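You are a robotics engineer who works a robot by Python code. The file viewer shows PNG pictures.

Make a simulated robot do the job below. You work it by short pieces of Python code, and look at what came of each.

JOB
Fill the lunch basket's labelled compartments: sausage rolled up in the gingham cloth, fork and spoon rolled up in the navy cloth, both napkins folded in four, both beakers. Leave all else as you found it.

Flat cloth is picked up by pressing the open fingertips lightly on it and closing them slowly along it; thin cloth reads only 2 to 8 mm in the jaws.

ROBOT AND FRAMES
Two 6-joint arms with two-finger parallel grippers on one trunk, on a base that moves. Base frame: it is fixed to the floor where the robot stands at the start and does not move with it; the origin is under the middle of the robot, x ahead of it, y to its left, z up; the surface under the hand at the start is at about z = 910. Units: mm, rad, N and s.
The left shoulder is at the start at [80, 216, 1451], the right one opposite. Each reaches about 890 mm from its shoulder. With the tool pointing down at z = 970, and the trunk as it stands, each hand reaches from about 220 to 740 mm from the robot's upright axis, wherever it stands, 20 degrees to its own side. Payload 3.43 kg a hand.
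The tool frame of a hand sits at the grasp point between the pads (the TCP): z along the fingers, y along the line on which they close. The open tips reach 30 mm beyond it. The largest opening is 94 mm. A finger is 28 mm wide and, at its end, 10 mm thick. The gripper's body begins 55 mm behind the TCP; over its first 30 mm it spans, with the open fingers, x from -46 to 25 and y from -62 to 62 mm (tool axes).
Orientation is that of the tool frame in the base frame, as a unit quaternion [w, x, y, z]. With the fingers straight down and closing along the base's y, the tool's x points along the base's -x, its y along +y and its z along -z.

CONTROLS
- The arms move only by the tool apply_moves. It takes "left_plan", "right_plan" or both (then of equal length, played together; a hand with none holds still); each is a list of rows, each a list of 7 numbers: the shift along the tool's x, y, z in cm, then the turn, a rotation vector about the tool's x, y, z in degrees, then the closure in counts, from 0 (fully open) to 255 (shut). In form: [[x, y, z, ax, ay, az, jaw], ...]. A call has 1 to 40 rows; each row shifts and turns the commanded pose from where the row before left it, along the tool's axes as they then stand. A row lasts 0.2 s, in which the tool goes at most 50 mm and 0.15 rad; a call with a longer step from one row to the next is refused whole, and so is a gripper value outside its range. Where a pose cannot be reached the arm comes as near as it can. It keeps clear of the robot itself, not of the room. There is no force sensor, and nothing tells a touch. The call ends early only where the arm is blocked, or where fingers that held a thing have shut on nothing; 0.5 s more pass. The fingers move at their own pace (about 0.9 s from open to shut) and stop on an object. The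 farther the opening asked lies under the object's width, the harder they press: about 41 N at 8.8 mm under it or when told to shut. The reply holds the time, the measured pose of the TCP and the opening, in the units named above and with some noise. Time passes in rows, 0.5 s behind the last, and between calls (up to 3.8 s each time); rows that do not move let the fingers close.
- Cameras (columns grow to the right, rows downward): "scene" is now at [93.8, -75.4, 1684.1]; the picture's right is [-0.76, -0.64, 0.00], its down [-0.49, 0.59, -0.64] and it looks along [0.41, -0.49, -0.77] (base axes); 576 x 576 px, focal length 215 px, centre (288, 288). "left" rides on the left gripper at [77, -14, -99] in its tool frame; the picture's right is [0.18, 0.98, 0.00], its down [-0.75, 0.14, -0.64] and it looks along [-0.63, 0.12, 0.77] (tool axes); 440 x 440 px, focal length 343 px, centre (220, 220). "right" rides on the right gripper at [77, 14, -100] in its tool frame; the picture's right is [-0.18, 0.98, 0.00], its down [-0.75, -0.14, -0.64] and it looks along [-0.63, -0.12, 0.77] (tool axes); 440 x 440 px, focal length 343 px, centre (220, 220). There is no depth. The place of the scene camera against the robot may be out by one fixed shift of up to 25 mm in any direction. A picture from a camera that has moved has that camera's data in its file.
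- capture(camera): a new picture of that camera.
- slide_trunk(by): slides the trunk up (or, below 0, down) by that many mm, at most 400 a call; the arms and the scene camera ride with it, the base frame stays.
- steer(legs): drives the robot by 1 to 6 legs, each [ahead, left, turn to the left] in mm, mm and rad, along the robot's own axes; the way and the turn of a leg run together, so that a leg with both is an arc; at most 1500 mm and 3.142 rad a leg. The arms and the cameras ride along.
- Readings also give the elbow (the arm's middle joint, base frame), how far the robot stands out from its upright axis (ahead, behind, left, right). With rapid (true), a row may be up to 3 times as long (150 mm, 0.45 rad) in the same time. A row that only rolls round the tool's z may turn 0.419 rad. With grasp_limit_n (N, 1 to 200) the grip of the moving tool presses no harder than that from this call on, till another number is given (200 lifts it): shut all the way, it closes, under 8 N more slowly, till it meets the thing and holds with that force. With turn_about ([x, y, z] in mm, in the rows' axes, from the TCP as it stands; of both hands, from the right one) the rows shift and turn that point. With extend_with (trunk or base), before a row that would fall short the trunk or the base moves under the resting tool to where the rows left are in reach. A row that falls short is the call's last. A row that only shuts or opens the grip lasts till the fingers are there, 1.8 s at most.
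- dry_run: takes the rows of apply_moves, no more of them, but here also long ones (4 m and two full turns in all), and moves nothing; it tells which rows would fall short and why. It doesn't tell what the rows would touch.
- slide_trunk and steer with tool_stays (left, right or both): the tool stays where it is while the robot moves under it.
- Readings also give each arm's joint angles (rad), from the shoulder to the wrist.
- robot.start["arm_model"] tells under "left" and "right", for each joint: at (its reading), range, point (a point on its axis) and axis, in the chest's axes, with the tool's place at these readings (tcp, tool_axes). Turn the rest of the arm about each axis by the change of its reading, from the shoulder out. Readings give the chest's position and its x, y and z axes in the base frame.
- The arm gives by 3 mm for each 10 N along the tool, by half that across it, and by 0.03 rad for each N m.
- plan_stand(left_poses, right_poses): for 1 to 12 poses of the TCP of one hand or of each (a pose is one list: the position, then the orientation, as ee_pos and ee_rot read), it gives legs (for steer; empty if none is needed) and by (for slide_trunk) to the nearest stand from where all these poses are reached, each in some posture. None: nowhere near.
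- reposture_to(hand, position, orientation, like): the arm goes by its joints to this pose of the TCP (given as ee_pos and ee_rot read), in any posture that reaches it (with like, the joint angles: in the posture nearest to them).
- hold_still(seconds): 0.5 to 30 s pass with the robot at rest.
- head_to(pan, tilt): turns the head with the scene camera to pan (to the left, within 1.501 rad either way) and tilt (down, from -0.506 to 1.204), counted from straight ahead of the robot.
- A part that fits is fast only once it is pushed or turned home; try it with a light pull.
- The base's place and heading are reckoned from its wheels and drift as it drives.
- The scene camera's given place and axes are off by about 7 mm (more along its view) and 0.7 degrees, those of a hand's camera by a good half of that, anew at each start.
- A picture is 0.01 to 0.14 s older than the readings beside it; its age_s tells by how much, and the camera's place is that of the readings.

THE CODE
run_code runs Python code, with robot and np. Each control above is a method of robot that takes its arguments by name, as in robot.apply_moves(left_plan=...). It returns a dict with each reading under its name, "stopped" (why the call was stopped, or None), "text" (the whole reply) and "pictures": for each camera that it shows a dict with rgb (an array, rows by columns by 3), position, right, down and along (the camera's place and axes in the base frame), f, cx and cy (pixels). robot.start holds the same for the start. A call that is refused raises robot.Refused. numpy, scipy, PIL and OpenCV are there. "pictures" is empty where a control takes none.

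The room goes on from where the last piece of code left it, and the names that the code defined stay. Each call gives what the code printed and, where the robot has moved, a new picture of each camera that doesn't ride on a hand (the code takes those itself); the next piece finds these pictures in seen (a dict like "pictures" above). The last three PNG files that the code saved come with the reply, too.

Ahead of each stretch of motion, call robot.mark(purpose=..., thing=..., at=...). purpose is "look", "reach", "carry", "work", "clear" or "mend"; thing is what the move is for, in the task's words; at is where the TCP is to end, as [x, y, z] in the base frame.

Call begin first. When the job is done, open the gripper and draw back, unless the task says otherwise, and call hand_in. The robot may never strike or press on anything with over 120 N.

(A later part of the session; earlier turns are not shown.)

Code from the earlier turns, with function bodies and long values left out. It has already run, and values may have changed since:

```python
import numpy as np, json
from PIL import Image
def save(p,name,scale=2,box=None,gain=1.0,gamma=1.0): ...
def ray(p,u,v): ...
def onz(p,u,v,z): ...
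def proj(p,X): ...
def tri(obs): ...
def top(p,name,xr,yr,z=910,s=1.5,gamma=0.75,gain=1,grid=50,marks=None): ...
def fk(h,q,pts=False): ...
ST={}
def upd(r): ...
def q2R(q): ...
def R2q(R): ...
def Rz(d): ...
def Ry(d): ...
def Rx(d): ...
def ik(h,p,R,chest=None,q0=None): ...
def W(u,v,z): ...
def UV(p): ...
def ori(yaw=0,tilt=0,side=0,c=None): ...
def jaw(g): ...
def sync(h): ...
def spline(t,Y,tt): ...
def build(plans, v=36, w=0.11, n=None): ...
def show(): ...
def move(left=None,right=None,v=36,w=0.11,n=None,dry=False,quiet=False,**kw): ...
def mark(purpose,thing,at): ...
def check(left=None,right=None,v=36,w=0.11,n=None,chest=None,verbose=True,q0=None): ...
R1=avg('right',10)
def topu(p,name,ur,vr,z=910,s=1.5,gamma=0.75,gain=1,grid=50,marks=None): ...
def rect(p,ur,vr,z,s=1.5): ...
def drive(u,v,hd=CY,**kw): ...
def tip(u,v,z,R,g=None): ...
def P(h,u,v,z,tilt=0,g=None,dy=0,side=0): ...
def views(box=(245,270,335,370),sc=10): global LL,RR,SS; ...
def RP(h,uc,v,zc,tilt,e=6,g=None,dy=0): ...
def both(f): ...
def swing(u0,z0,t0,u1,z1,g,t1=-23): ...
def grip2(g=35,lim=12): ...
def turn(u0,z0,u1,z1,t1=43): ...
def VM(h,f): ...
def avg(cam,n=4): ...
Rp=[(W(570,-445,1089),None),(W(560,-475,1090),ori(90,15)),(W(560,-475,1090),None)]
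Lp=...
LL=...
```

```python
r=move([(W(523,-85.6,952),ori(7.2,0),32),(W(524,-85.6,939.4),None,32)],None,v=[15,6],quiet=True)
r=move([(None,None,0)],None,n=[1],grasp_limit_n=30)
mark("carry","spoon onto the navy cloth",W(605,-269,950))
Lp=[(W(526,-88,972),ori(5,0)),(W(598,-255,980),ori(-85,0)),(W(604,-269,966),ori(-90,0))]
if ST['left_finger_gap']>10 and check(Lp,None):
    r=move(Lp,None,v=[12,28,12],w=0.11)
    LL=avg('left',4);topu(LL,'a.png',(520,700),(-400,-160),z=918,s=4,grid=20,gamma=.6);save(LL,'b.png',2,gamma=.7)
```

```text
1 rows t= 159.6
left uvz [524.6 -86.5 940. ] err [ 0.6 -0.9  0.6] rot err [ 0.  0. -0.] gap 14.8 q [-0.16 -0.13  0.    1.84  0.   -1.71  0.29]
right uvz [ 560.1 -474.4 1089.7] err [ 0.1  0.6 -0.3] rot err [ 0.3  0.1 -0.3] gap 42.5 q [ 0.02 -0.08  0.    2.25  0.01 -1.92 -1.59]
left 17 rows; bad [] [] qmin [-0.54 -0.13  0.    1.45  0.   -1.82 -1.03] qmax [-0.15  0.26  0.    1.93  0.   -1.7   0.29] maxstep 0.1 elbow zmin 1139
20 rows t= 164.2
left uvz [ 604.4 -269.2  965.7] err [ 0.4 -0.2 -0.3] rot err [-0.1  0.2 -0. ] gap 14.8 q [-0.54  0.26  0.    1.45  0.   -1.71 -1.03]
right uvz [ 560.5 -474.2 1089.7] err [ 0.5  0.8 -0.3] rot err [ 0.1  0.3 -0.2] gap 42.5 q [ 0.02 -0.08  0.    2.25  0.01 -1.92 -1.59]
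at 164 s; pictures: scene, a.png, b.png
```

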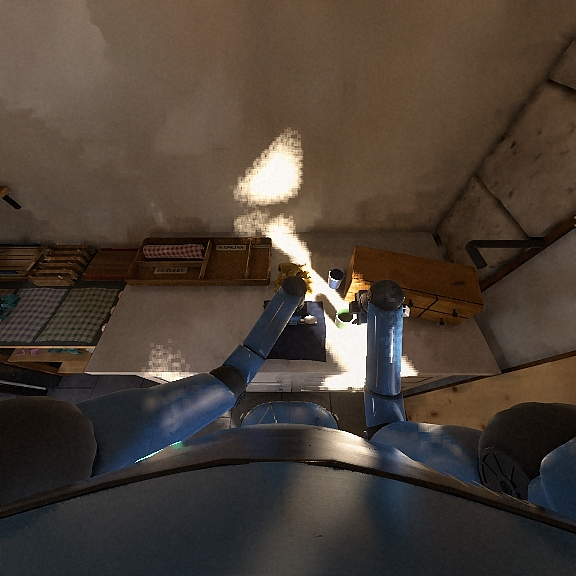

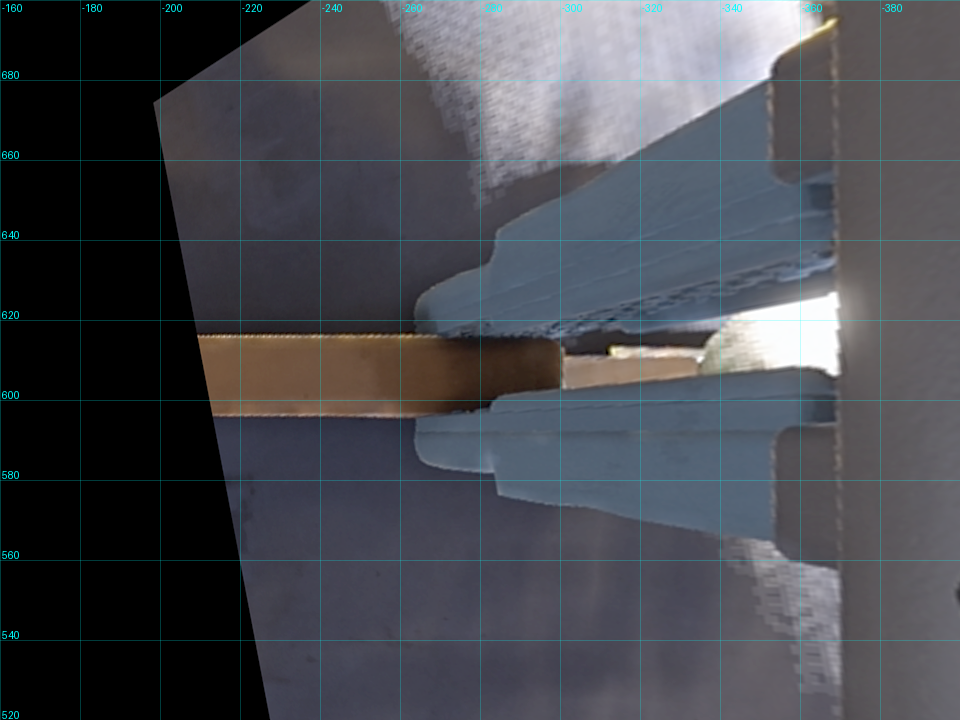

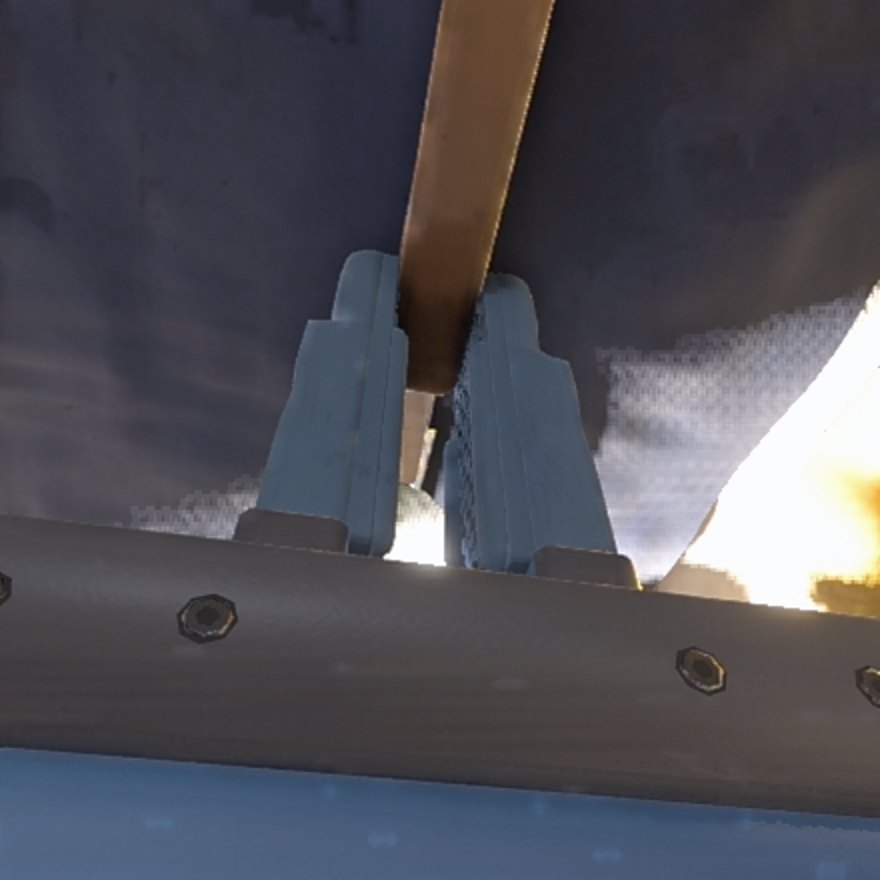

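```python
r=move([(W(604,-269,950.5),None)],None,v=5)
LL=avg('left',3);save(LL,'b.png',2,gamma=.7)
```

```text
4 rows t= 165.4
left uvz [ 605.1 -269.5  951.9] err [ 1.1 -0.5  1.4] rot err [0.  0.2 0.1] gap 14.8 q [-0.54  0.27  0.    1.4   0.   -1.67 -1.03]
right uvz [ 560.1 -474.2 1089.8] err [ 0.1  0.8 -0.2] rot err [ 0.1  0.2 -0.2] gap 42.5 q [ 0.02 -0.08  0.    2.25  0.01 -1.92 -1.59]
at 165 s; pictures: scene, b.png
```

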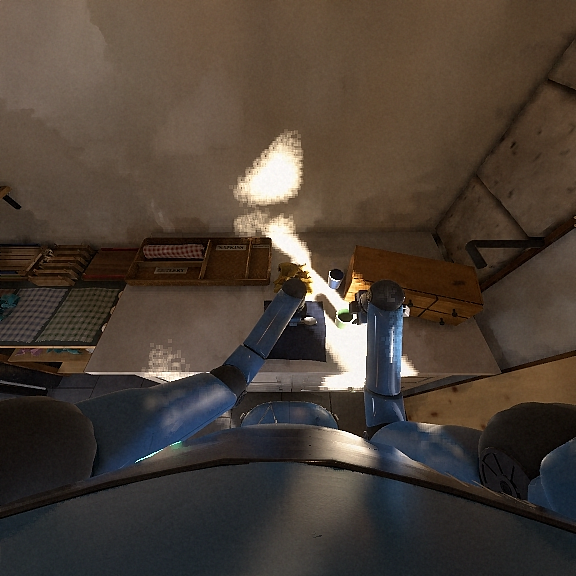

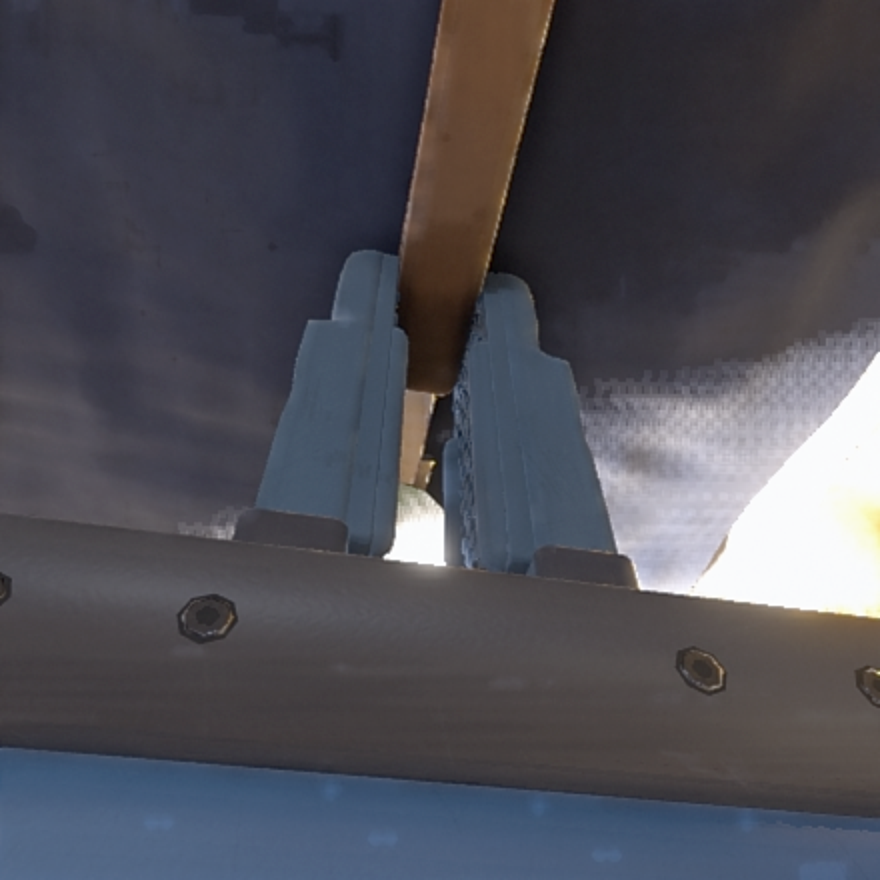

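```python
c=UV(R1['position']);k=np.linalg.norm(np.array([603,-460])-c[:2])/np.linalg.norm(np.array([668,-507])-c[:2]);print('cam',c,'k',k,'top z',c[2]-(c[2]-910)*k,'dia',84*k)
mark("reach","far edge of the navy cloth",W(680,-172,975))
r=move([(W(604.5,-269.3,952),None,30)],None,n=[3],quiet=True,grasp_limit_n=200)
Lp=[(W(608,-262,985),None,36),(W(670,-178,990),None,43),(W(680,-172,972),ori(-90,0.5),43)]
Rp=[(W(580,-460,1088),ori(90,13)),(W(668,-385,1040),ori(90,3)),(W(678,-374,974),ori(90,0.5),43)]
if check(Lp,Rp):
    r=move(Lp,Rp,v=[18,30,22])
    RR=avg('right',4);LL=avg('left',4);SS=avg('scene',6)
    topu(RR,'a.png',(570,770),(-420,-220),z=912,s=4,grid=20);topu(LL,'b.png',(570,770),(-320,-120),z=912,s=4,grid=20,gamma=.6);topu(SS,'c.png',(380,800),(-500,0),z=912,s=2)
```

```text
cam [ 394.32378053 -312.46159141 1218.4       ] k 0.761122408028746 top z 983.6698493639346 dia 63.93428227441466
left 7 rows; bad [] [] qmin [-0.54  0.26  0.    1.34 -0.   -1.78 -1.28] qmax [-0.28  0.35  0.    1.51 -0.   -1.67 -1.03] maxstep 0.1 elbow zmin 1163
right 7 rows; bad [] [] qmin [-0.21 -0.08  0.    1.39 -0.02 -1.96 -1.59] qmax [ 0.02  0.32  0.    2.25  0.01 -1.7  -1.37] maxstep 0.15 elbow zmin 1139
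11 rows t= 169.8
left uvz [ 681.  -172.1  971.4] err [ 1.  -0.1 -0.6] rot err [-0.3  0.2 -0. ] gap 42.9 q [-0.28  0.35  0.    1.34  0.   -1.68 -1.28]
right uvz [ 677.8 -373.4  973.9] err [-0.2  0.6 -0.1] rot err [-0.   0.1  0.1] gap 42.5 q [-0.21  0.32  0.    1.39 -0.   -1.71 -1.37]
at 170 s; pictures: scene, a.png, b.png, c.png
```

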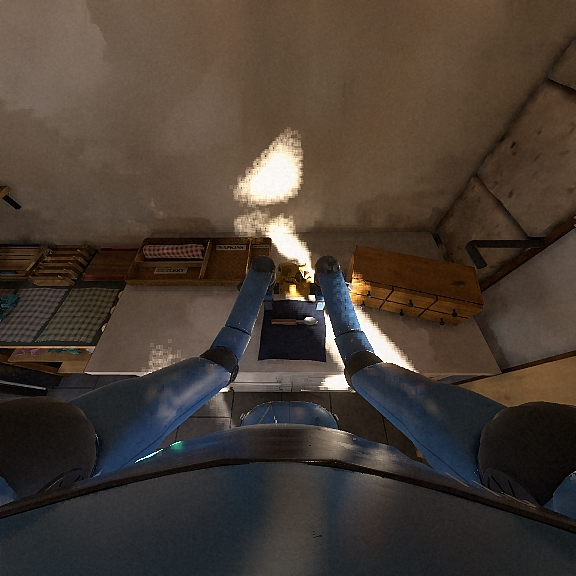

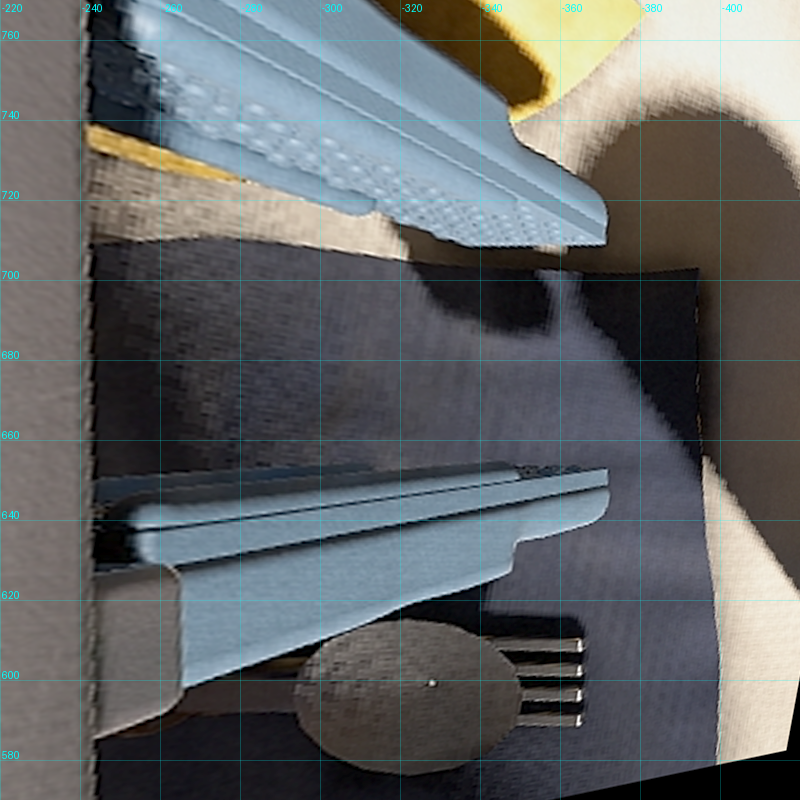

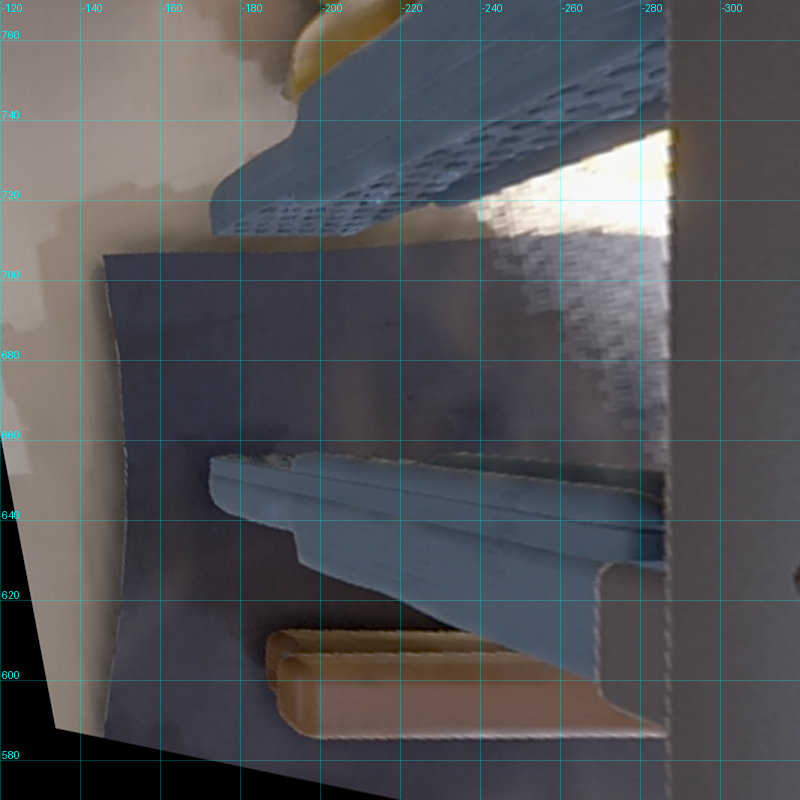

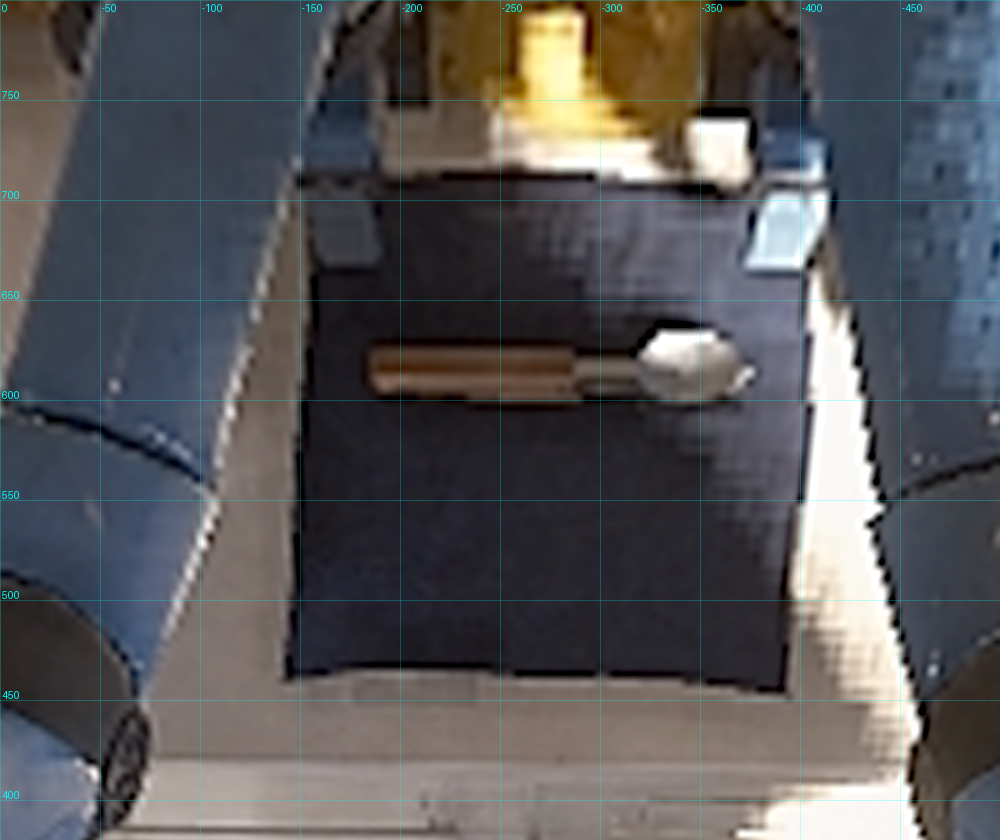

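```python
def pinch(L,R,shift,g=43):
    # L,R: (u,v) of the open TCP; shift: u-shift while closing
    a={}
    for h,p in(('left',L),('right',R)):
        if p is not None: a[h]=p
    t=0.5 if shift<0 else -0.5
    r=move(*[[P(h,*a[h],920,t,g),P(h,*a[h],908.6,t,g)] if h in a else None for h in('left','right')],v=[15,6],quiet=True)
    print('press z',[round(ST[h+'_ee_pos'][2],1) for h in a])
    r=move(*[[P(h,a[h][0]+shift,a[h][1],908.6,t,0)] if h in a else None for h in('left','right')],n=[10],quiet=True)
    G=[ST[h+'_finger_gap'] for h in a];print('gaps',G)
    return all(1.2<x<4.6 for x in G)
mark("work","roll fork and spoon up in the navy cloth",W(561,-374,951))
ok=pinch((679,-172),(675,-374),-18)
if ok:
    Lp,Rp=[[P(h,650,v,936,6),P(h,625,v,951,20),P(h,599,v,947,38),P(h,585,v,933,50)] for h,v in(('left',-172),('right',-374))]
    if check(Lp,Rp,v=12): r=move(Lp,Rp,v=[12,12,10,8])
views()
```

```text
press z [941.3, 941.2]
gaps [1.9, 2.2]
left 12 rows; bad [] [] qmin [-0.62 -0.33  0.    1.31 -0.66 -1.63 -1.27] qmax [-0.29  0.3   0.    1.89 -0.   -0.84 -0.65] maxstep 0.14 elbow zmin 1139
right 12 rows; bad [] [] qmin [-0.46 -0.38  0.    1.36 -0.54 -1.64 -1.36] qmax [-0.22  0.26  0.    1.92 -0.   -0.72 -0.85] maxstep 0.15 elbow zmin 1139
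14 rows t= 176.6
left uvz [ 562.5 -172.6  952.7] err [ 0.5 -0.6  0.4] rot err [-0.2 -0.1 -0.2] gap 1.9 q [-0.62 -0.33  0.    1.82 -0.65 -0.83 -0.66]
right uvz [ 561.7 -373.5  951.8] err [-0.3  0.5 -0.5] rot err [-0.1  0.1 -0. ] gap 2.2 q [-0.47 -0.38  0.    1.85 -0.54 -0.73 -0.84]
at 177 s; pictures: scene, a.png, b.png, c.png
```

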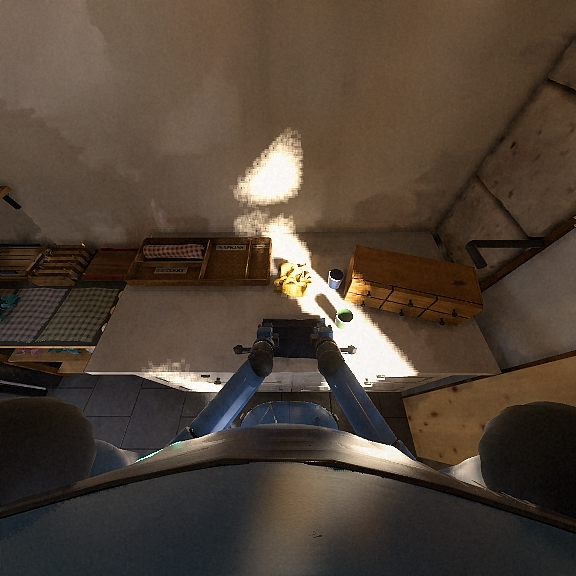

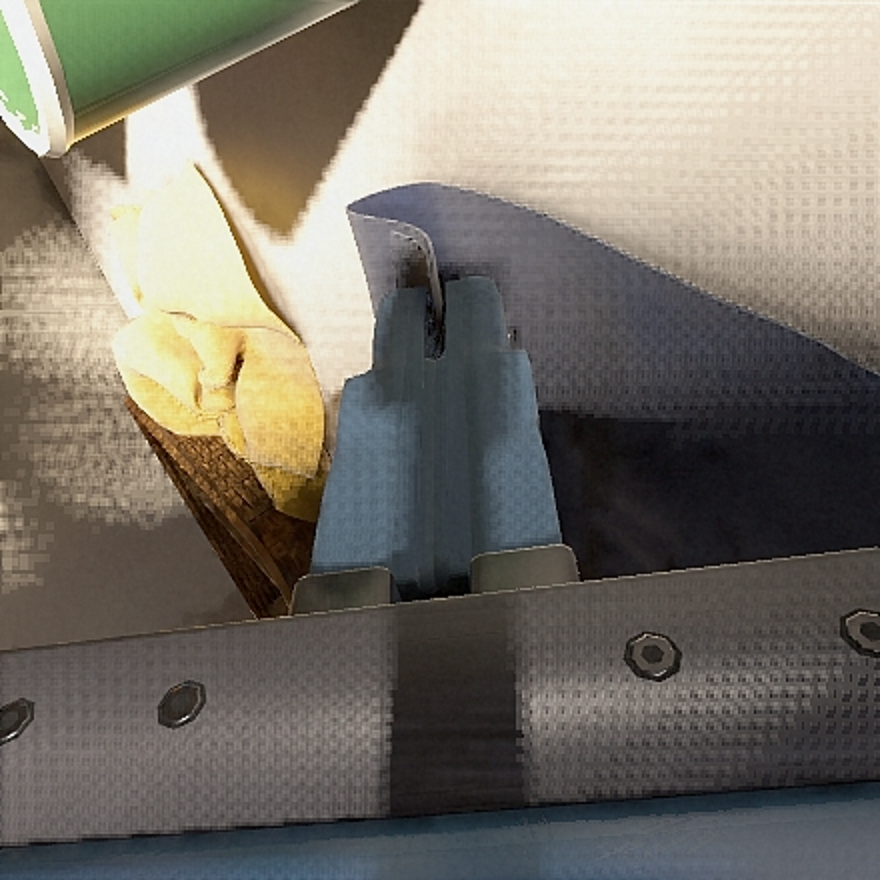

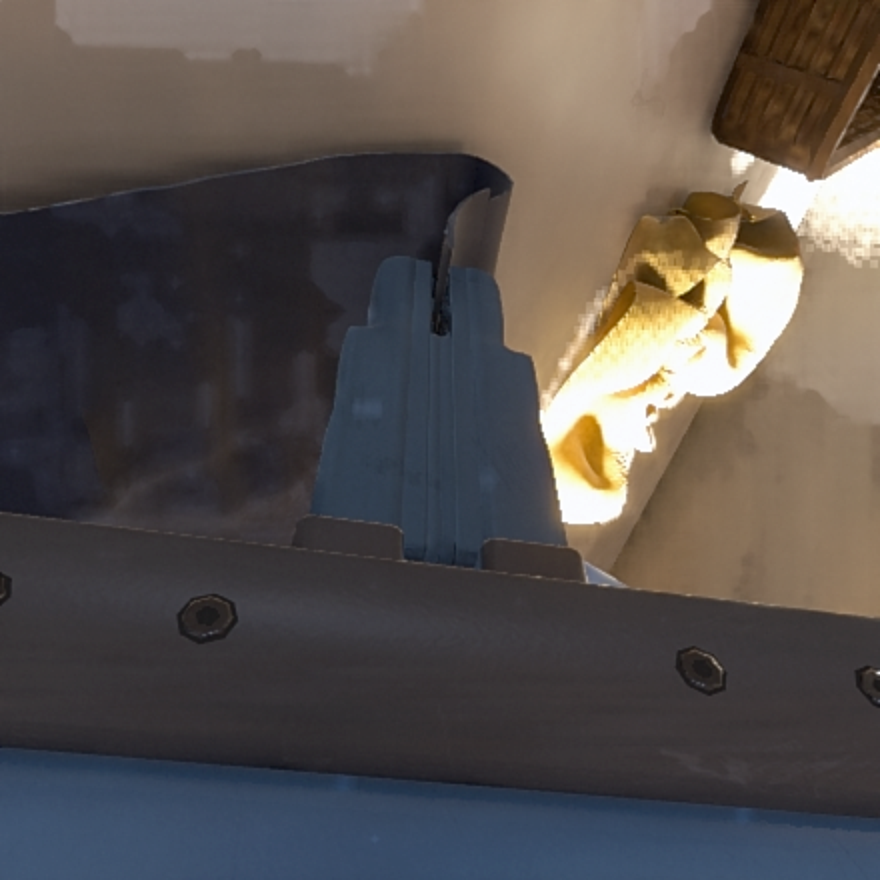

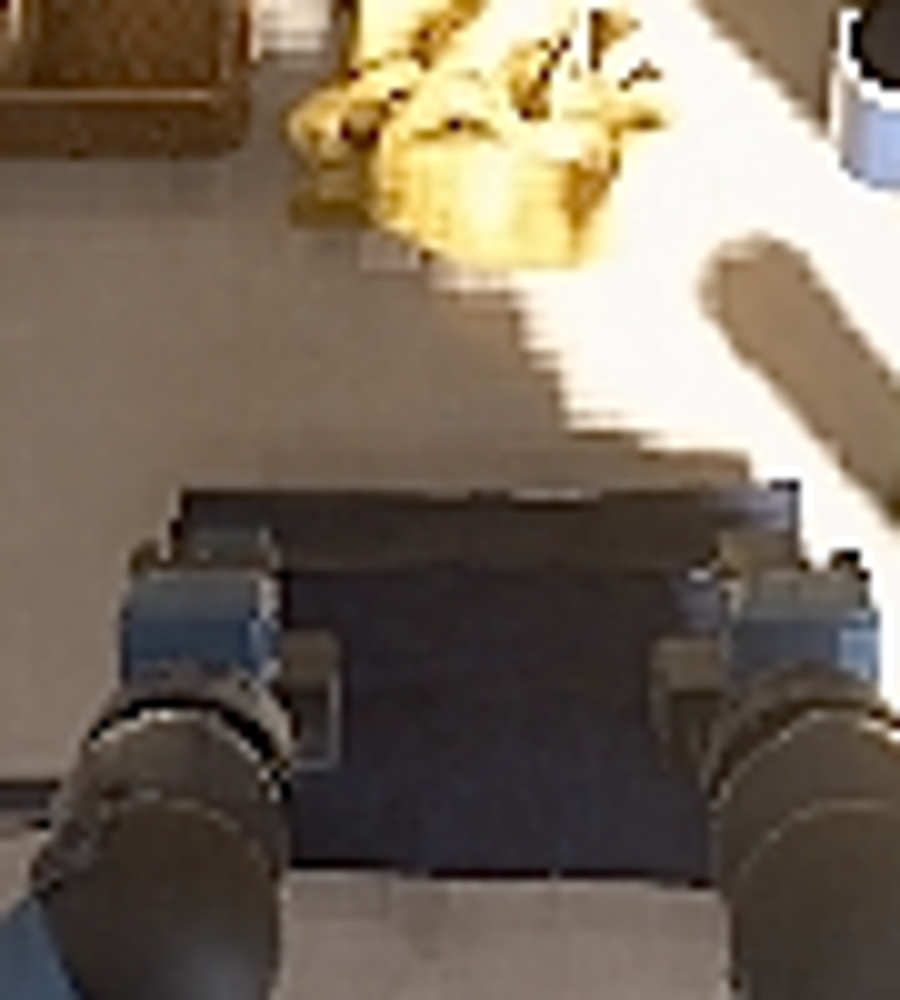

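```python
mark("reach","near edge of the navy cloth",W(490,-370,975))
r=move([P('left',585,-172,933,50,0),P('left',585,-172,933,50,0)],[P('right',585,-374,931,50,16),P('right',560,-374,946,48,30)],v=[10,10],n=[3,0],quiet=True)
RR=avg('right',3);save(RR,'d.png',2,gamma=.7)
Lp=[P('left',585,-172,931,50,16),P('left',560,-172,946,48,30),P('left',505,-170,965,15,43),P('left',490,-168,945,-0.5,43)]
Rp=[P('right',550,-374,950,44,34),P('right',530,-373,958,32,43),P('right',495,-371,958,8,43),P('right',488,-370,945,-0.5,43)]
if check(Lp,Rp):
    r=move(Lp,Rp,v=[10,10,22,15],n=[3,0,0,0],w=0.125)
    RR=avg('right',4);LL=avg('left',4);SS=avg('scene',6)
    topu(RR,'a.png',(430,640),(-420,-220),z=912,s=4,grid=20,gamma=.6);topu(LL,'b.png',(430,640),(-320,-120),z=912,s=4,grid=20,gamma=.6);topu(SS,'c.png',(400,700),(-450,-100),z=912,s=3,gamma=.5)
```

```text
left 12 rows; bad [] [] qmin [-0.68 -0.39  0.    1.81 -0.66 -1.82 -1.12] qmax [-0.44 -0.14  0.    2.1   0.   -0.83 -0.65] maxstep 0.14 elbow zmin 1139
right 12 rows; bad [] [] qmin [-0.51 -0.45  0.    1.95 -0.52 -1.82 -1.23] qmax [-0.35 -0.17  0.    2.12  0.   -0.81 -0.84] maxstep 0.15 elbow zmin 1140
14 rows t= 181.4
left uvz [ 490.6 -167.7  974.7] err [ 0.3  0.3 -0.3] rot err [-0.2  0.3  0.1] gap 42.9 q [-0.44 -0.14  0.    1.96  0.01 -1.83 -1.12]
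right uvz [ 488.3 -369.7  975.3] err [0.  0.3 0.3] rot err [0.1 0.1 0.3] gap 42.9 q [-0.35 -0.18  0.    1.99  0.   -1.83 -1.23]
at 181 s; pictures: scene, a.png, b.png, c.png
```

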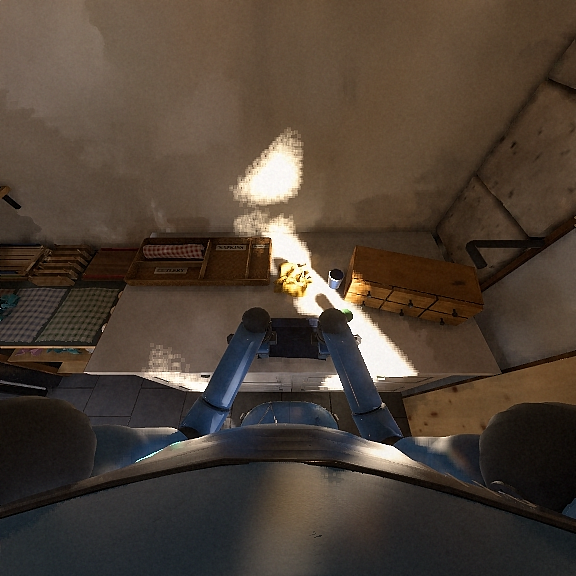

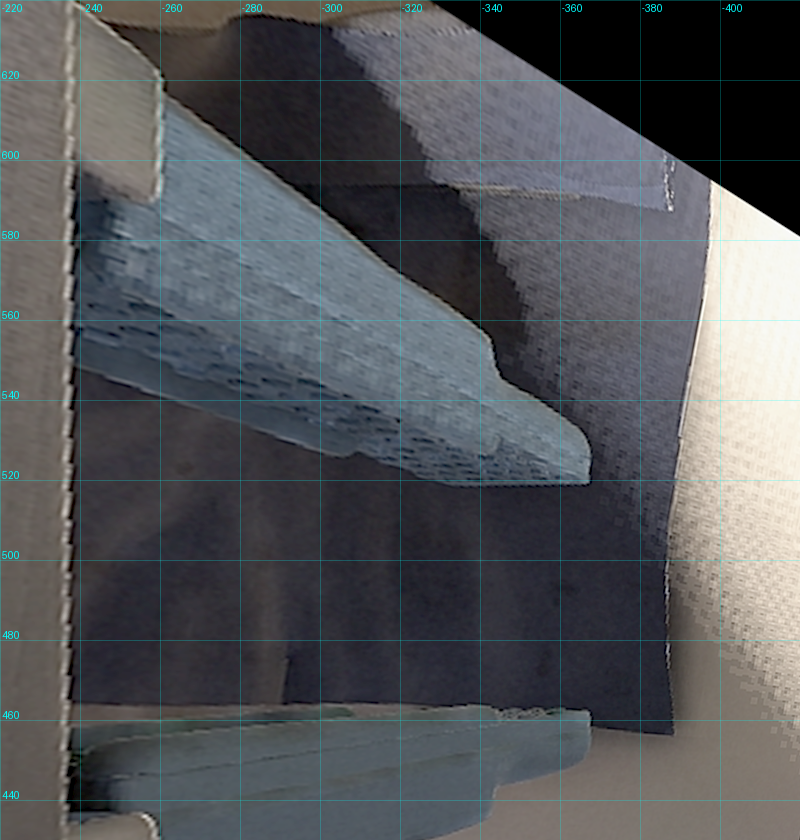

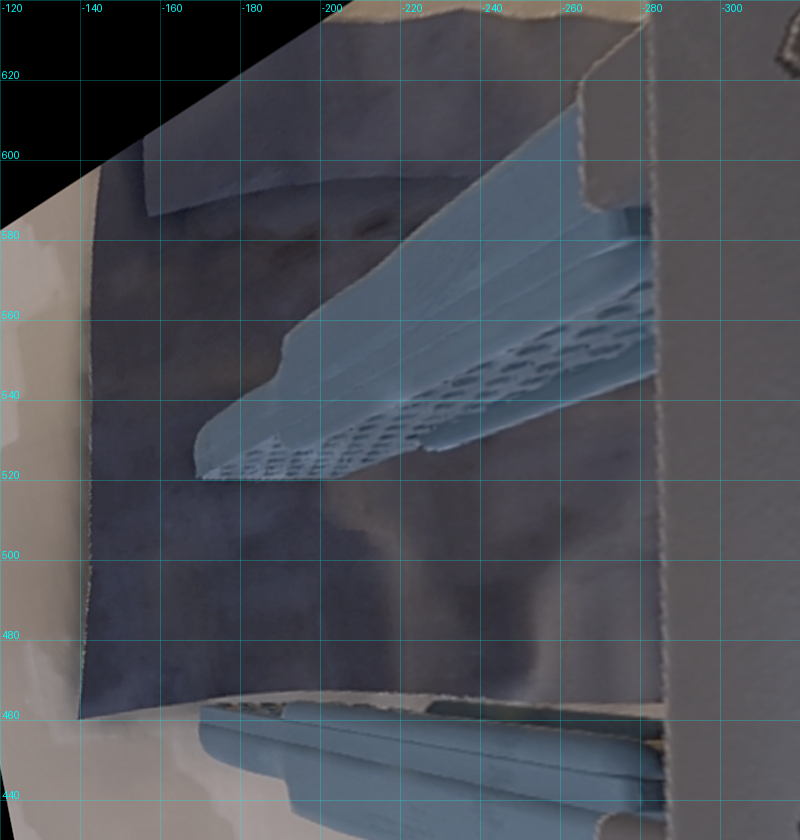

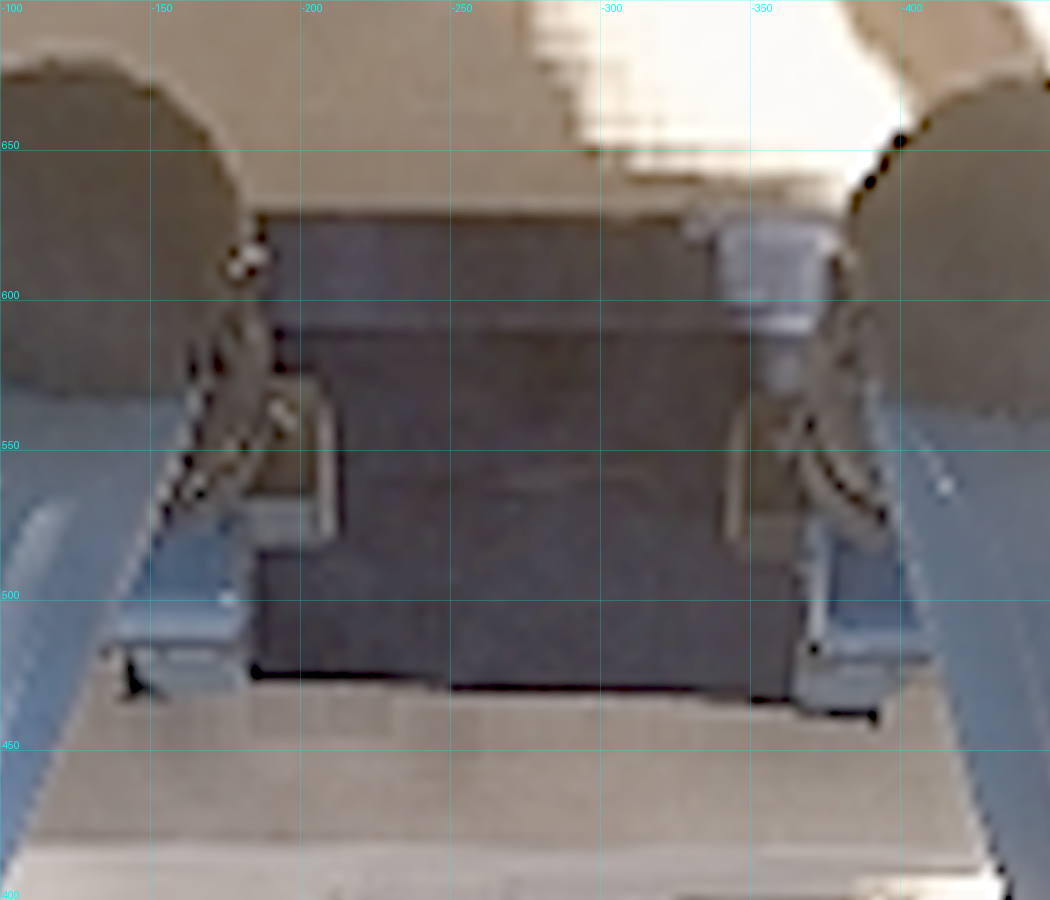

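```python
RR=avg('right',8);LL=avg('left',8)
save(RR,'a.png',6,box=(0,40,190,250),gamma=.6);save(LL,'b.png',6,box=(260,40,440,250),gamma=.55)
Image.open('d.png').save('c.png')
```

```text
at 181 s; pictures: a.png, b.png, c.png
```

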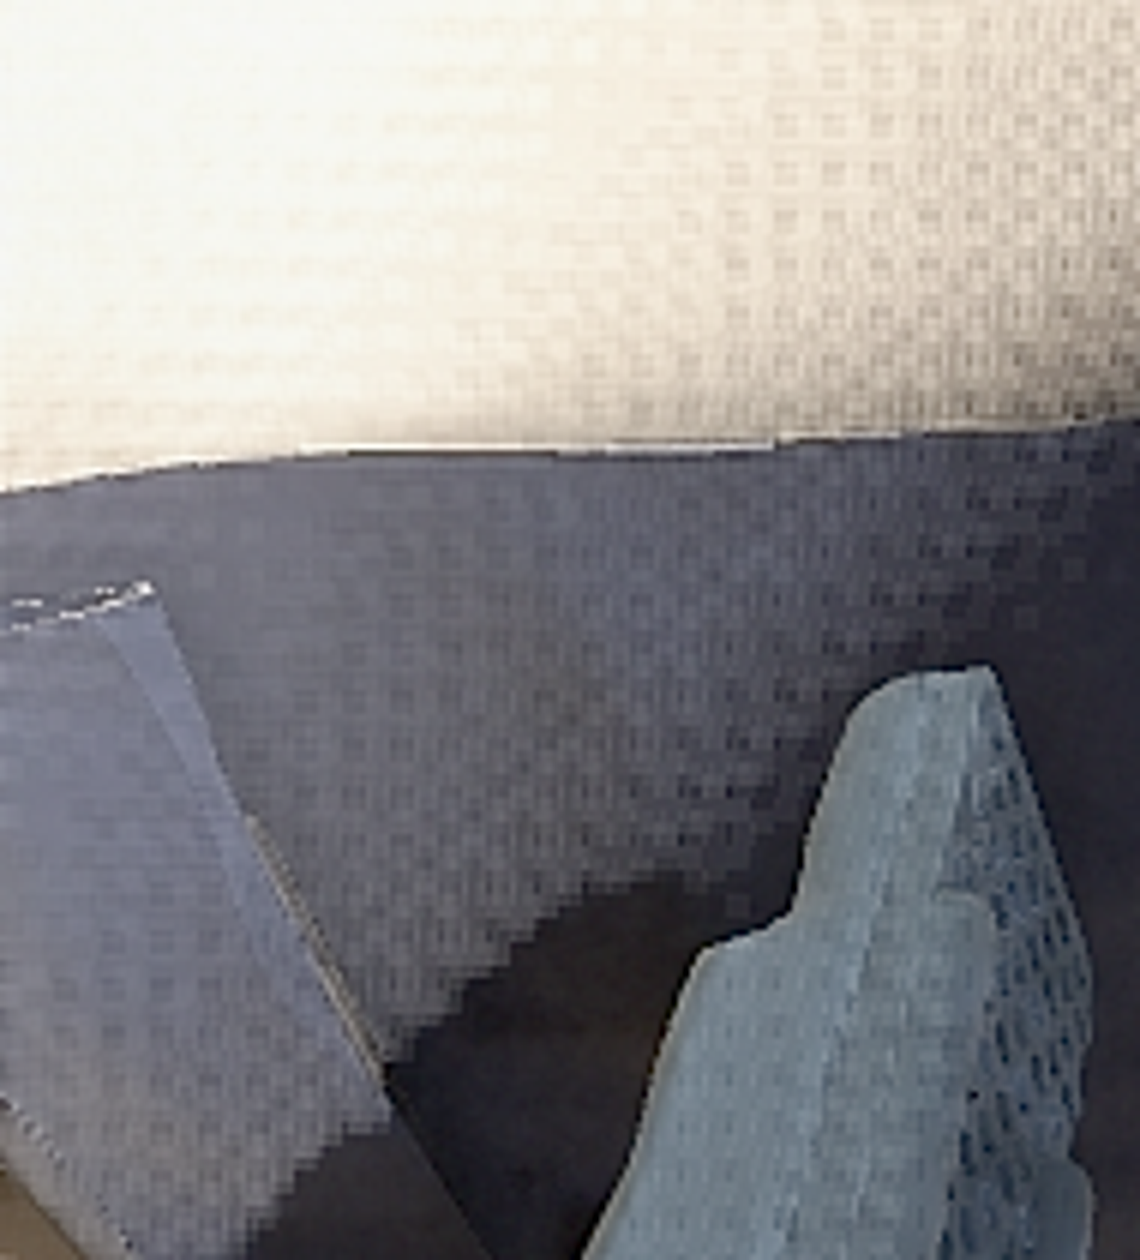

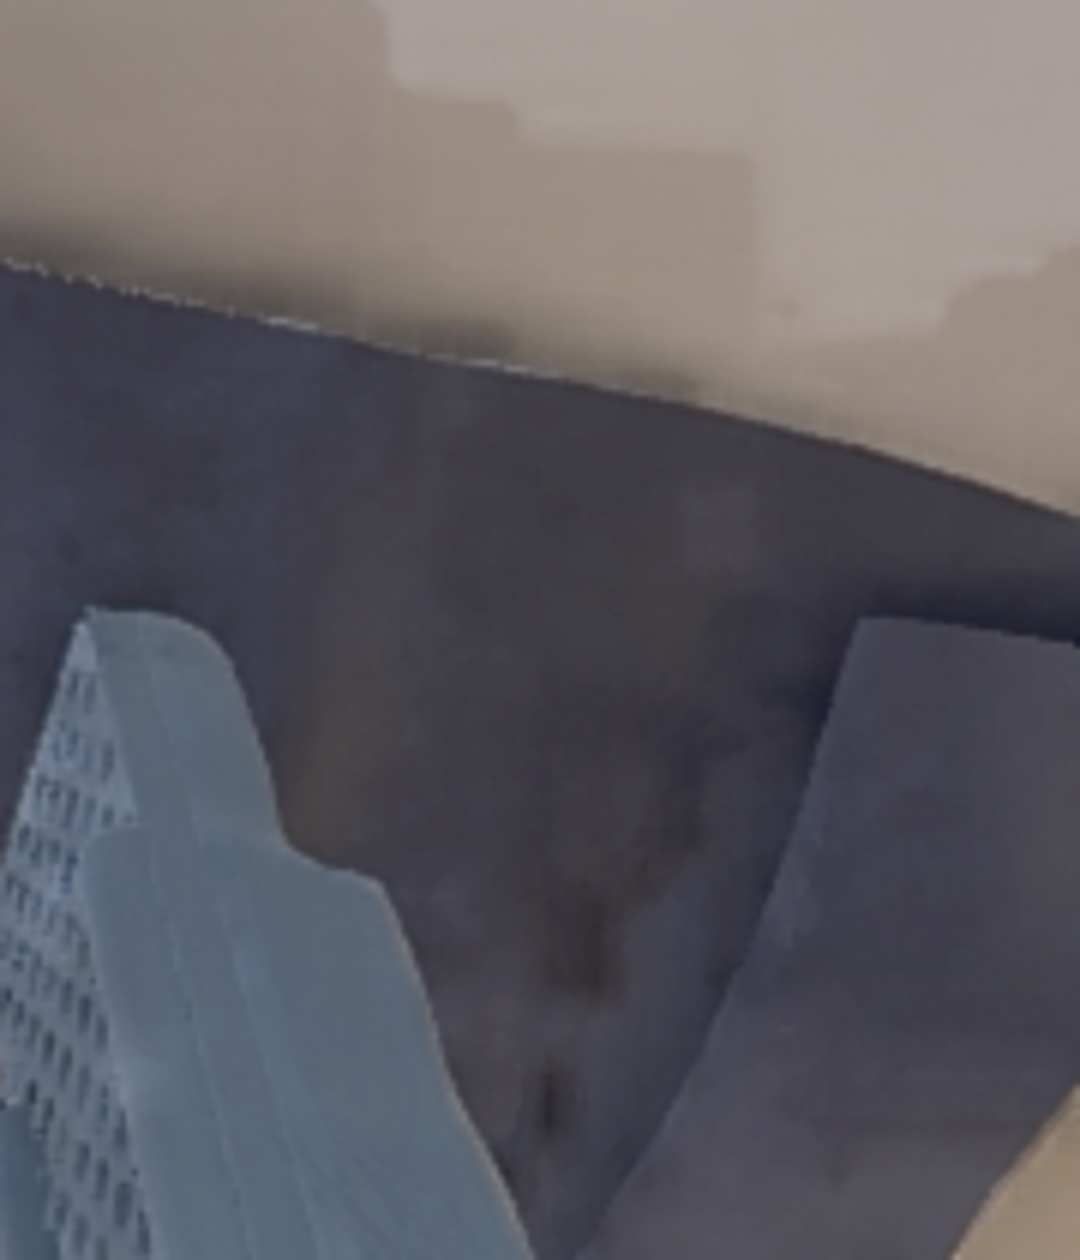

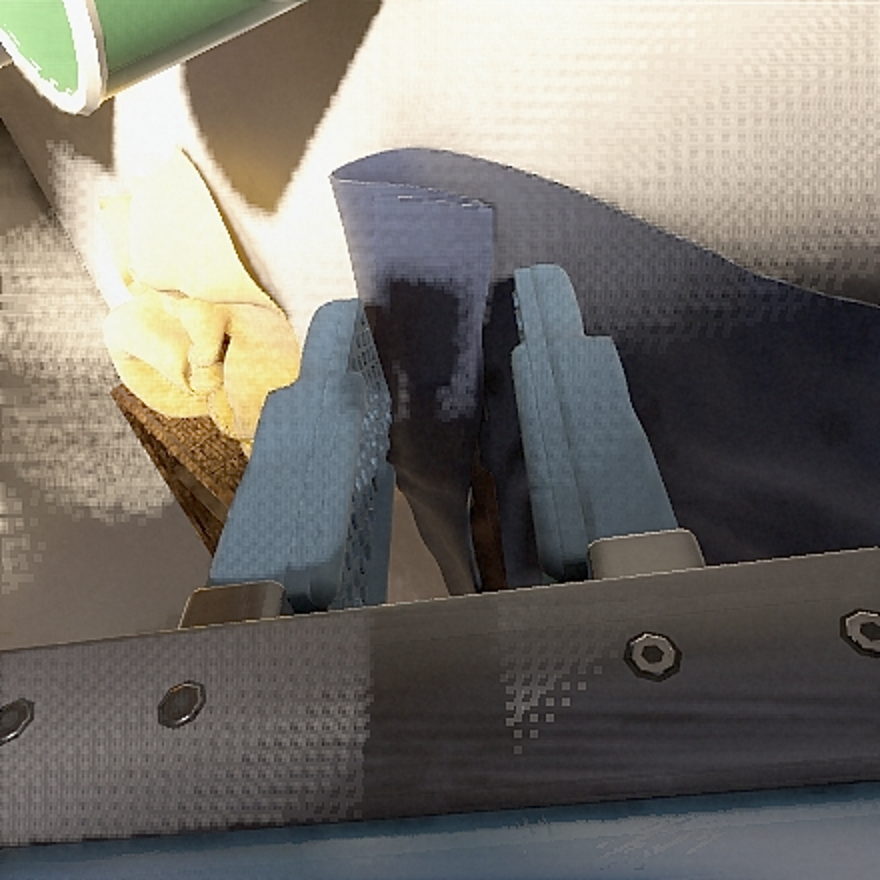

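```python
mark("work","roll fork and spoon up in the navy cloth",W(650,-370,950))
ok=pinch((492,-167),(487.5,-367),+18)
if ok:
    Lp,Rp=[[P(h,525+d,v,945,0),P(h,565+d,v+e,972,0),P(h,608+d,v+2*e,962,-12),P(h,634+d,v+2*e,938,-24),P(h,640+d,v+2*e,923,-28)] for h,v,d,e in(('left',-167,0,-2),('right',-367,0,-2.5))]
    if check(Lp,Rp,v=12): r=move(Lp,Rp,v=[14,16,14,10,6])
views()
```

```text
press z [941.3, 941.2]
gaps [1.9, 1.9]
left 20 rows; bad [] [] qmin [-0.41 -0.1   0.    0.7   0.   -1.97 -1.32] qmax [-0.24  0.65  0.    1.87  0.12 -1.71 -1.15] maxstep 0.15 elbow zmin 1139
right 20 rows; bad [] [] qmin [-0.34 -0.13  0.    0.75  0.   -1.98 -1.39] qmax [-0.18  0.62  0.    1.89  0.09 -1.71 -1.24] maxstep 0.14 elbow zmin 1139
19 rows t= 189.3
left uvz [ 654.6 -171.7  949.7] err [ 0.5 -0.7  0.2] rot err [-0.1 -0.4  0.2] gap 1.9 q [-0.24  0.63  0.    0.74  0.12 -1.84 -1.31]
right uvz [ 653.6 -371.2  949.3] err [-0.5  0.8 -0.2] rot err [ 0.  -0.4  0.1] gap 1.9 q [-0.18  0.6   0.    0.8   0.09 -1.87 -1.39]
at 189 s; pictures: scene, a.png, b.png, c.png
```

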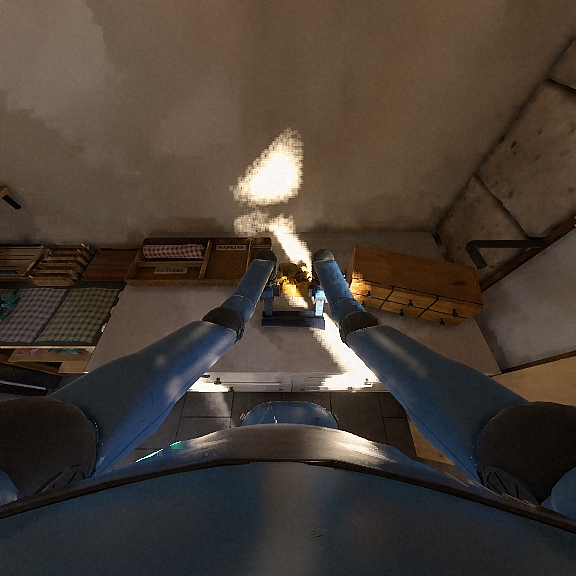

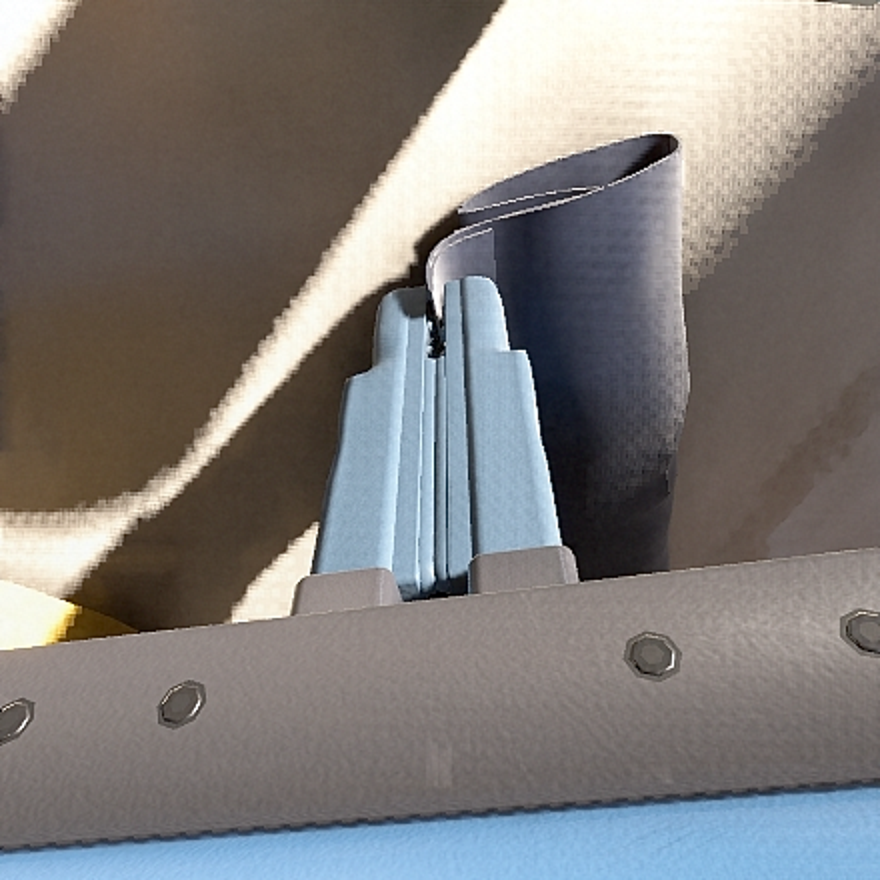

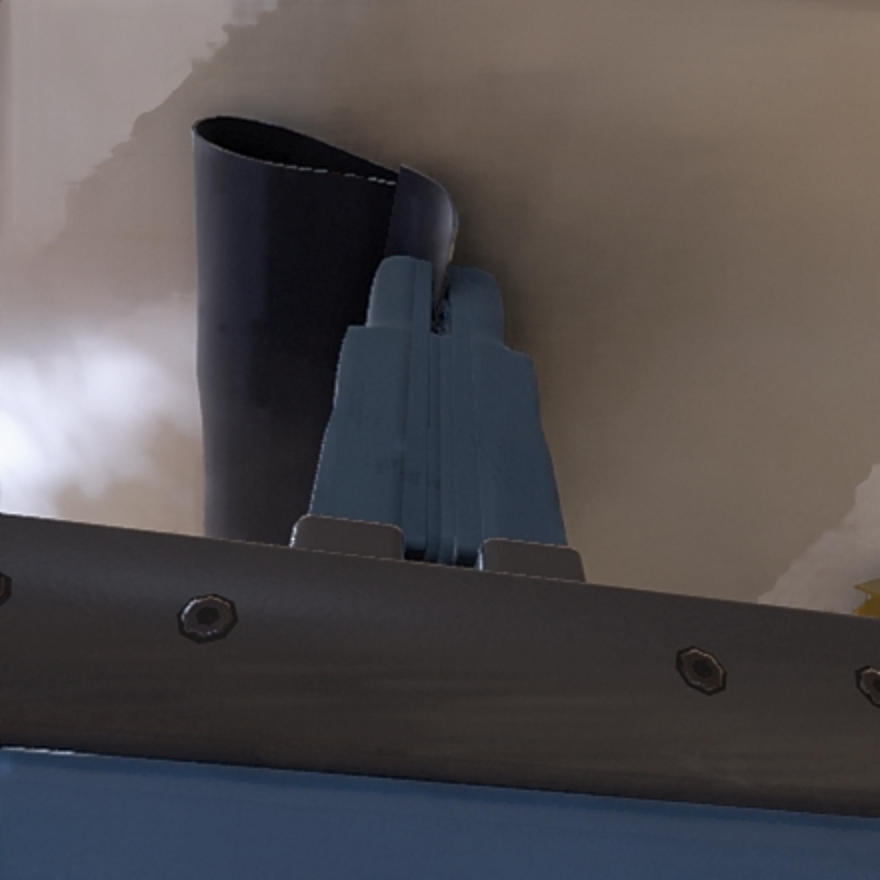

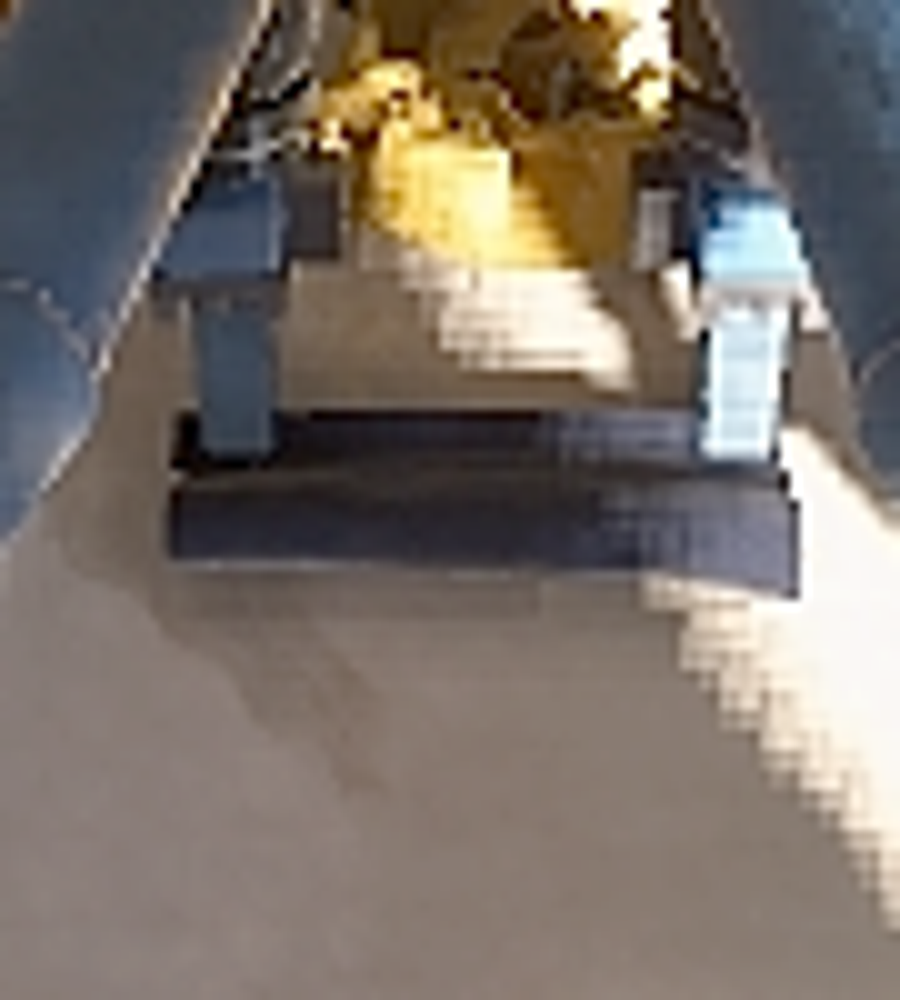

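```python
Lp,Rp=[[P(h,660+d,v,921,-28)] for h,v,d in(('left',-171,0),('right',-372,7))]
if check(Lp,Rp): r=move(Lp,Rp,v=6)
views()
```

```text
left 1 rows; bad [] [] qmin [-0.24  0.63  0.    0.45  0.11 -1.83 -1.34] qmax [-0.23  0.78  0.    0.73  0.12 -1.7  -1.32] maxstep 0.28 elbow zmin 1233
right 1 rows; bad [] [] qmin [-0.18  0.61  0.    0.41  0.08 -1.86 -1.41] qmax [-0.18  0.8   0.    0.78  0.09 -1.69 -1.39] maxstep 0.36 elbow zmin 1226
5 rows t= 190.8
left uvz [ 674.4 -171.7  947.5] err [ 0.3 -0.7  0. ] rot err [-0.1 -0.4  0.2] gap 1.9 q [-0.23  0.76  0.    0.48  0.12 -1.71 -1.34]
right uvz [ 680.3 -371.1  947.1] err [-0.8  0.9 -0.4] rot err [-0.1 -0.4  0.2] gap 1.9 q [-0.18  0.77  0.    0.46  0.08 -1.71 -1.41]
at 191 s; pictures: scene, a.png, b.png, c.png
```

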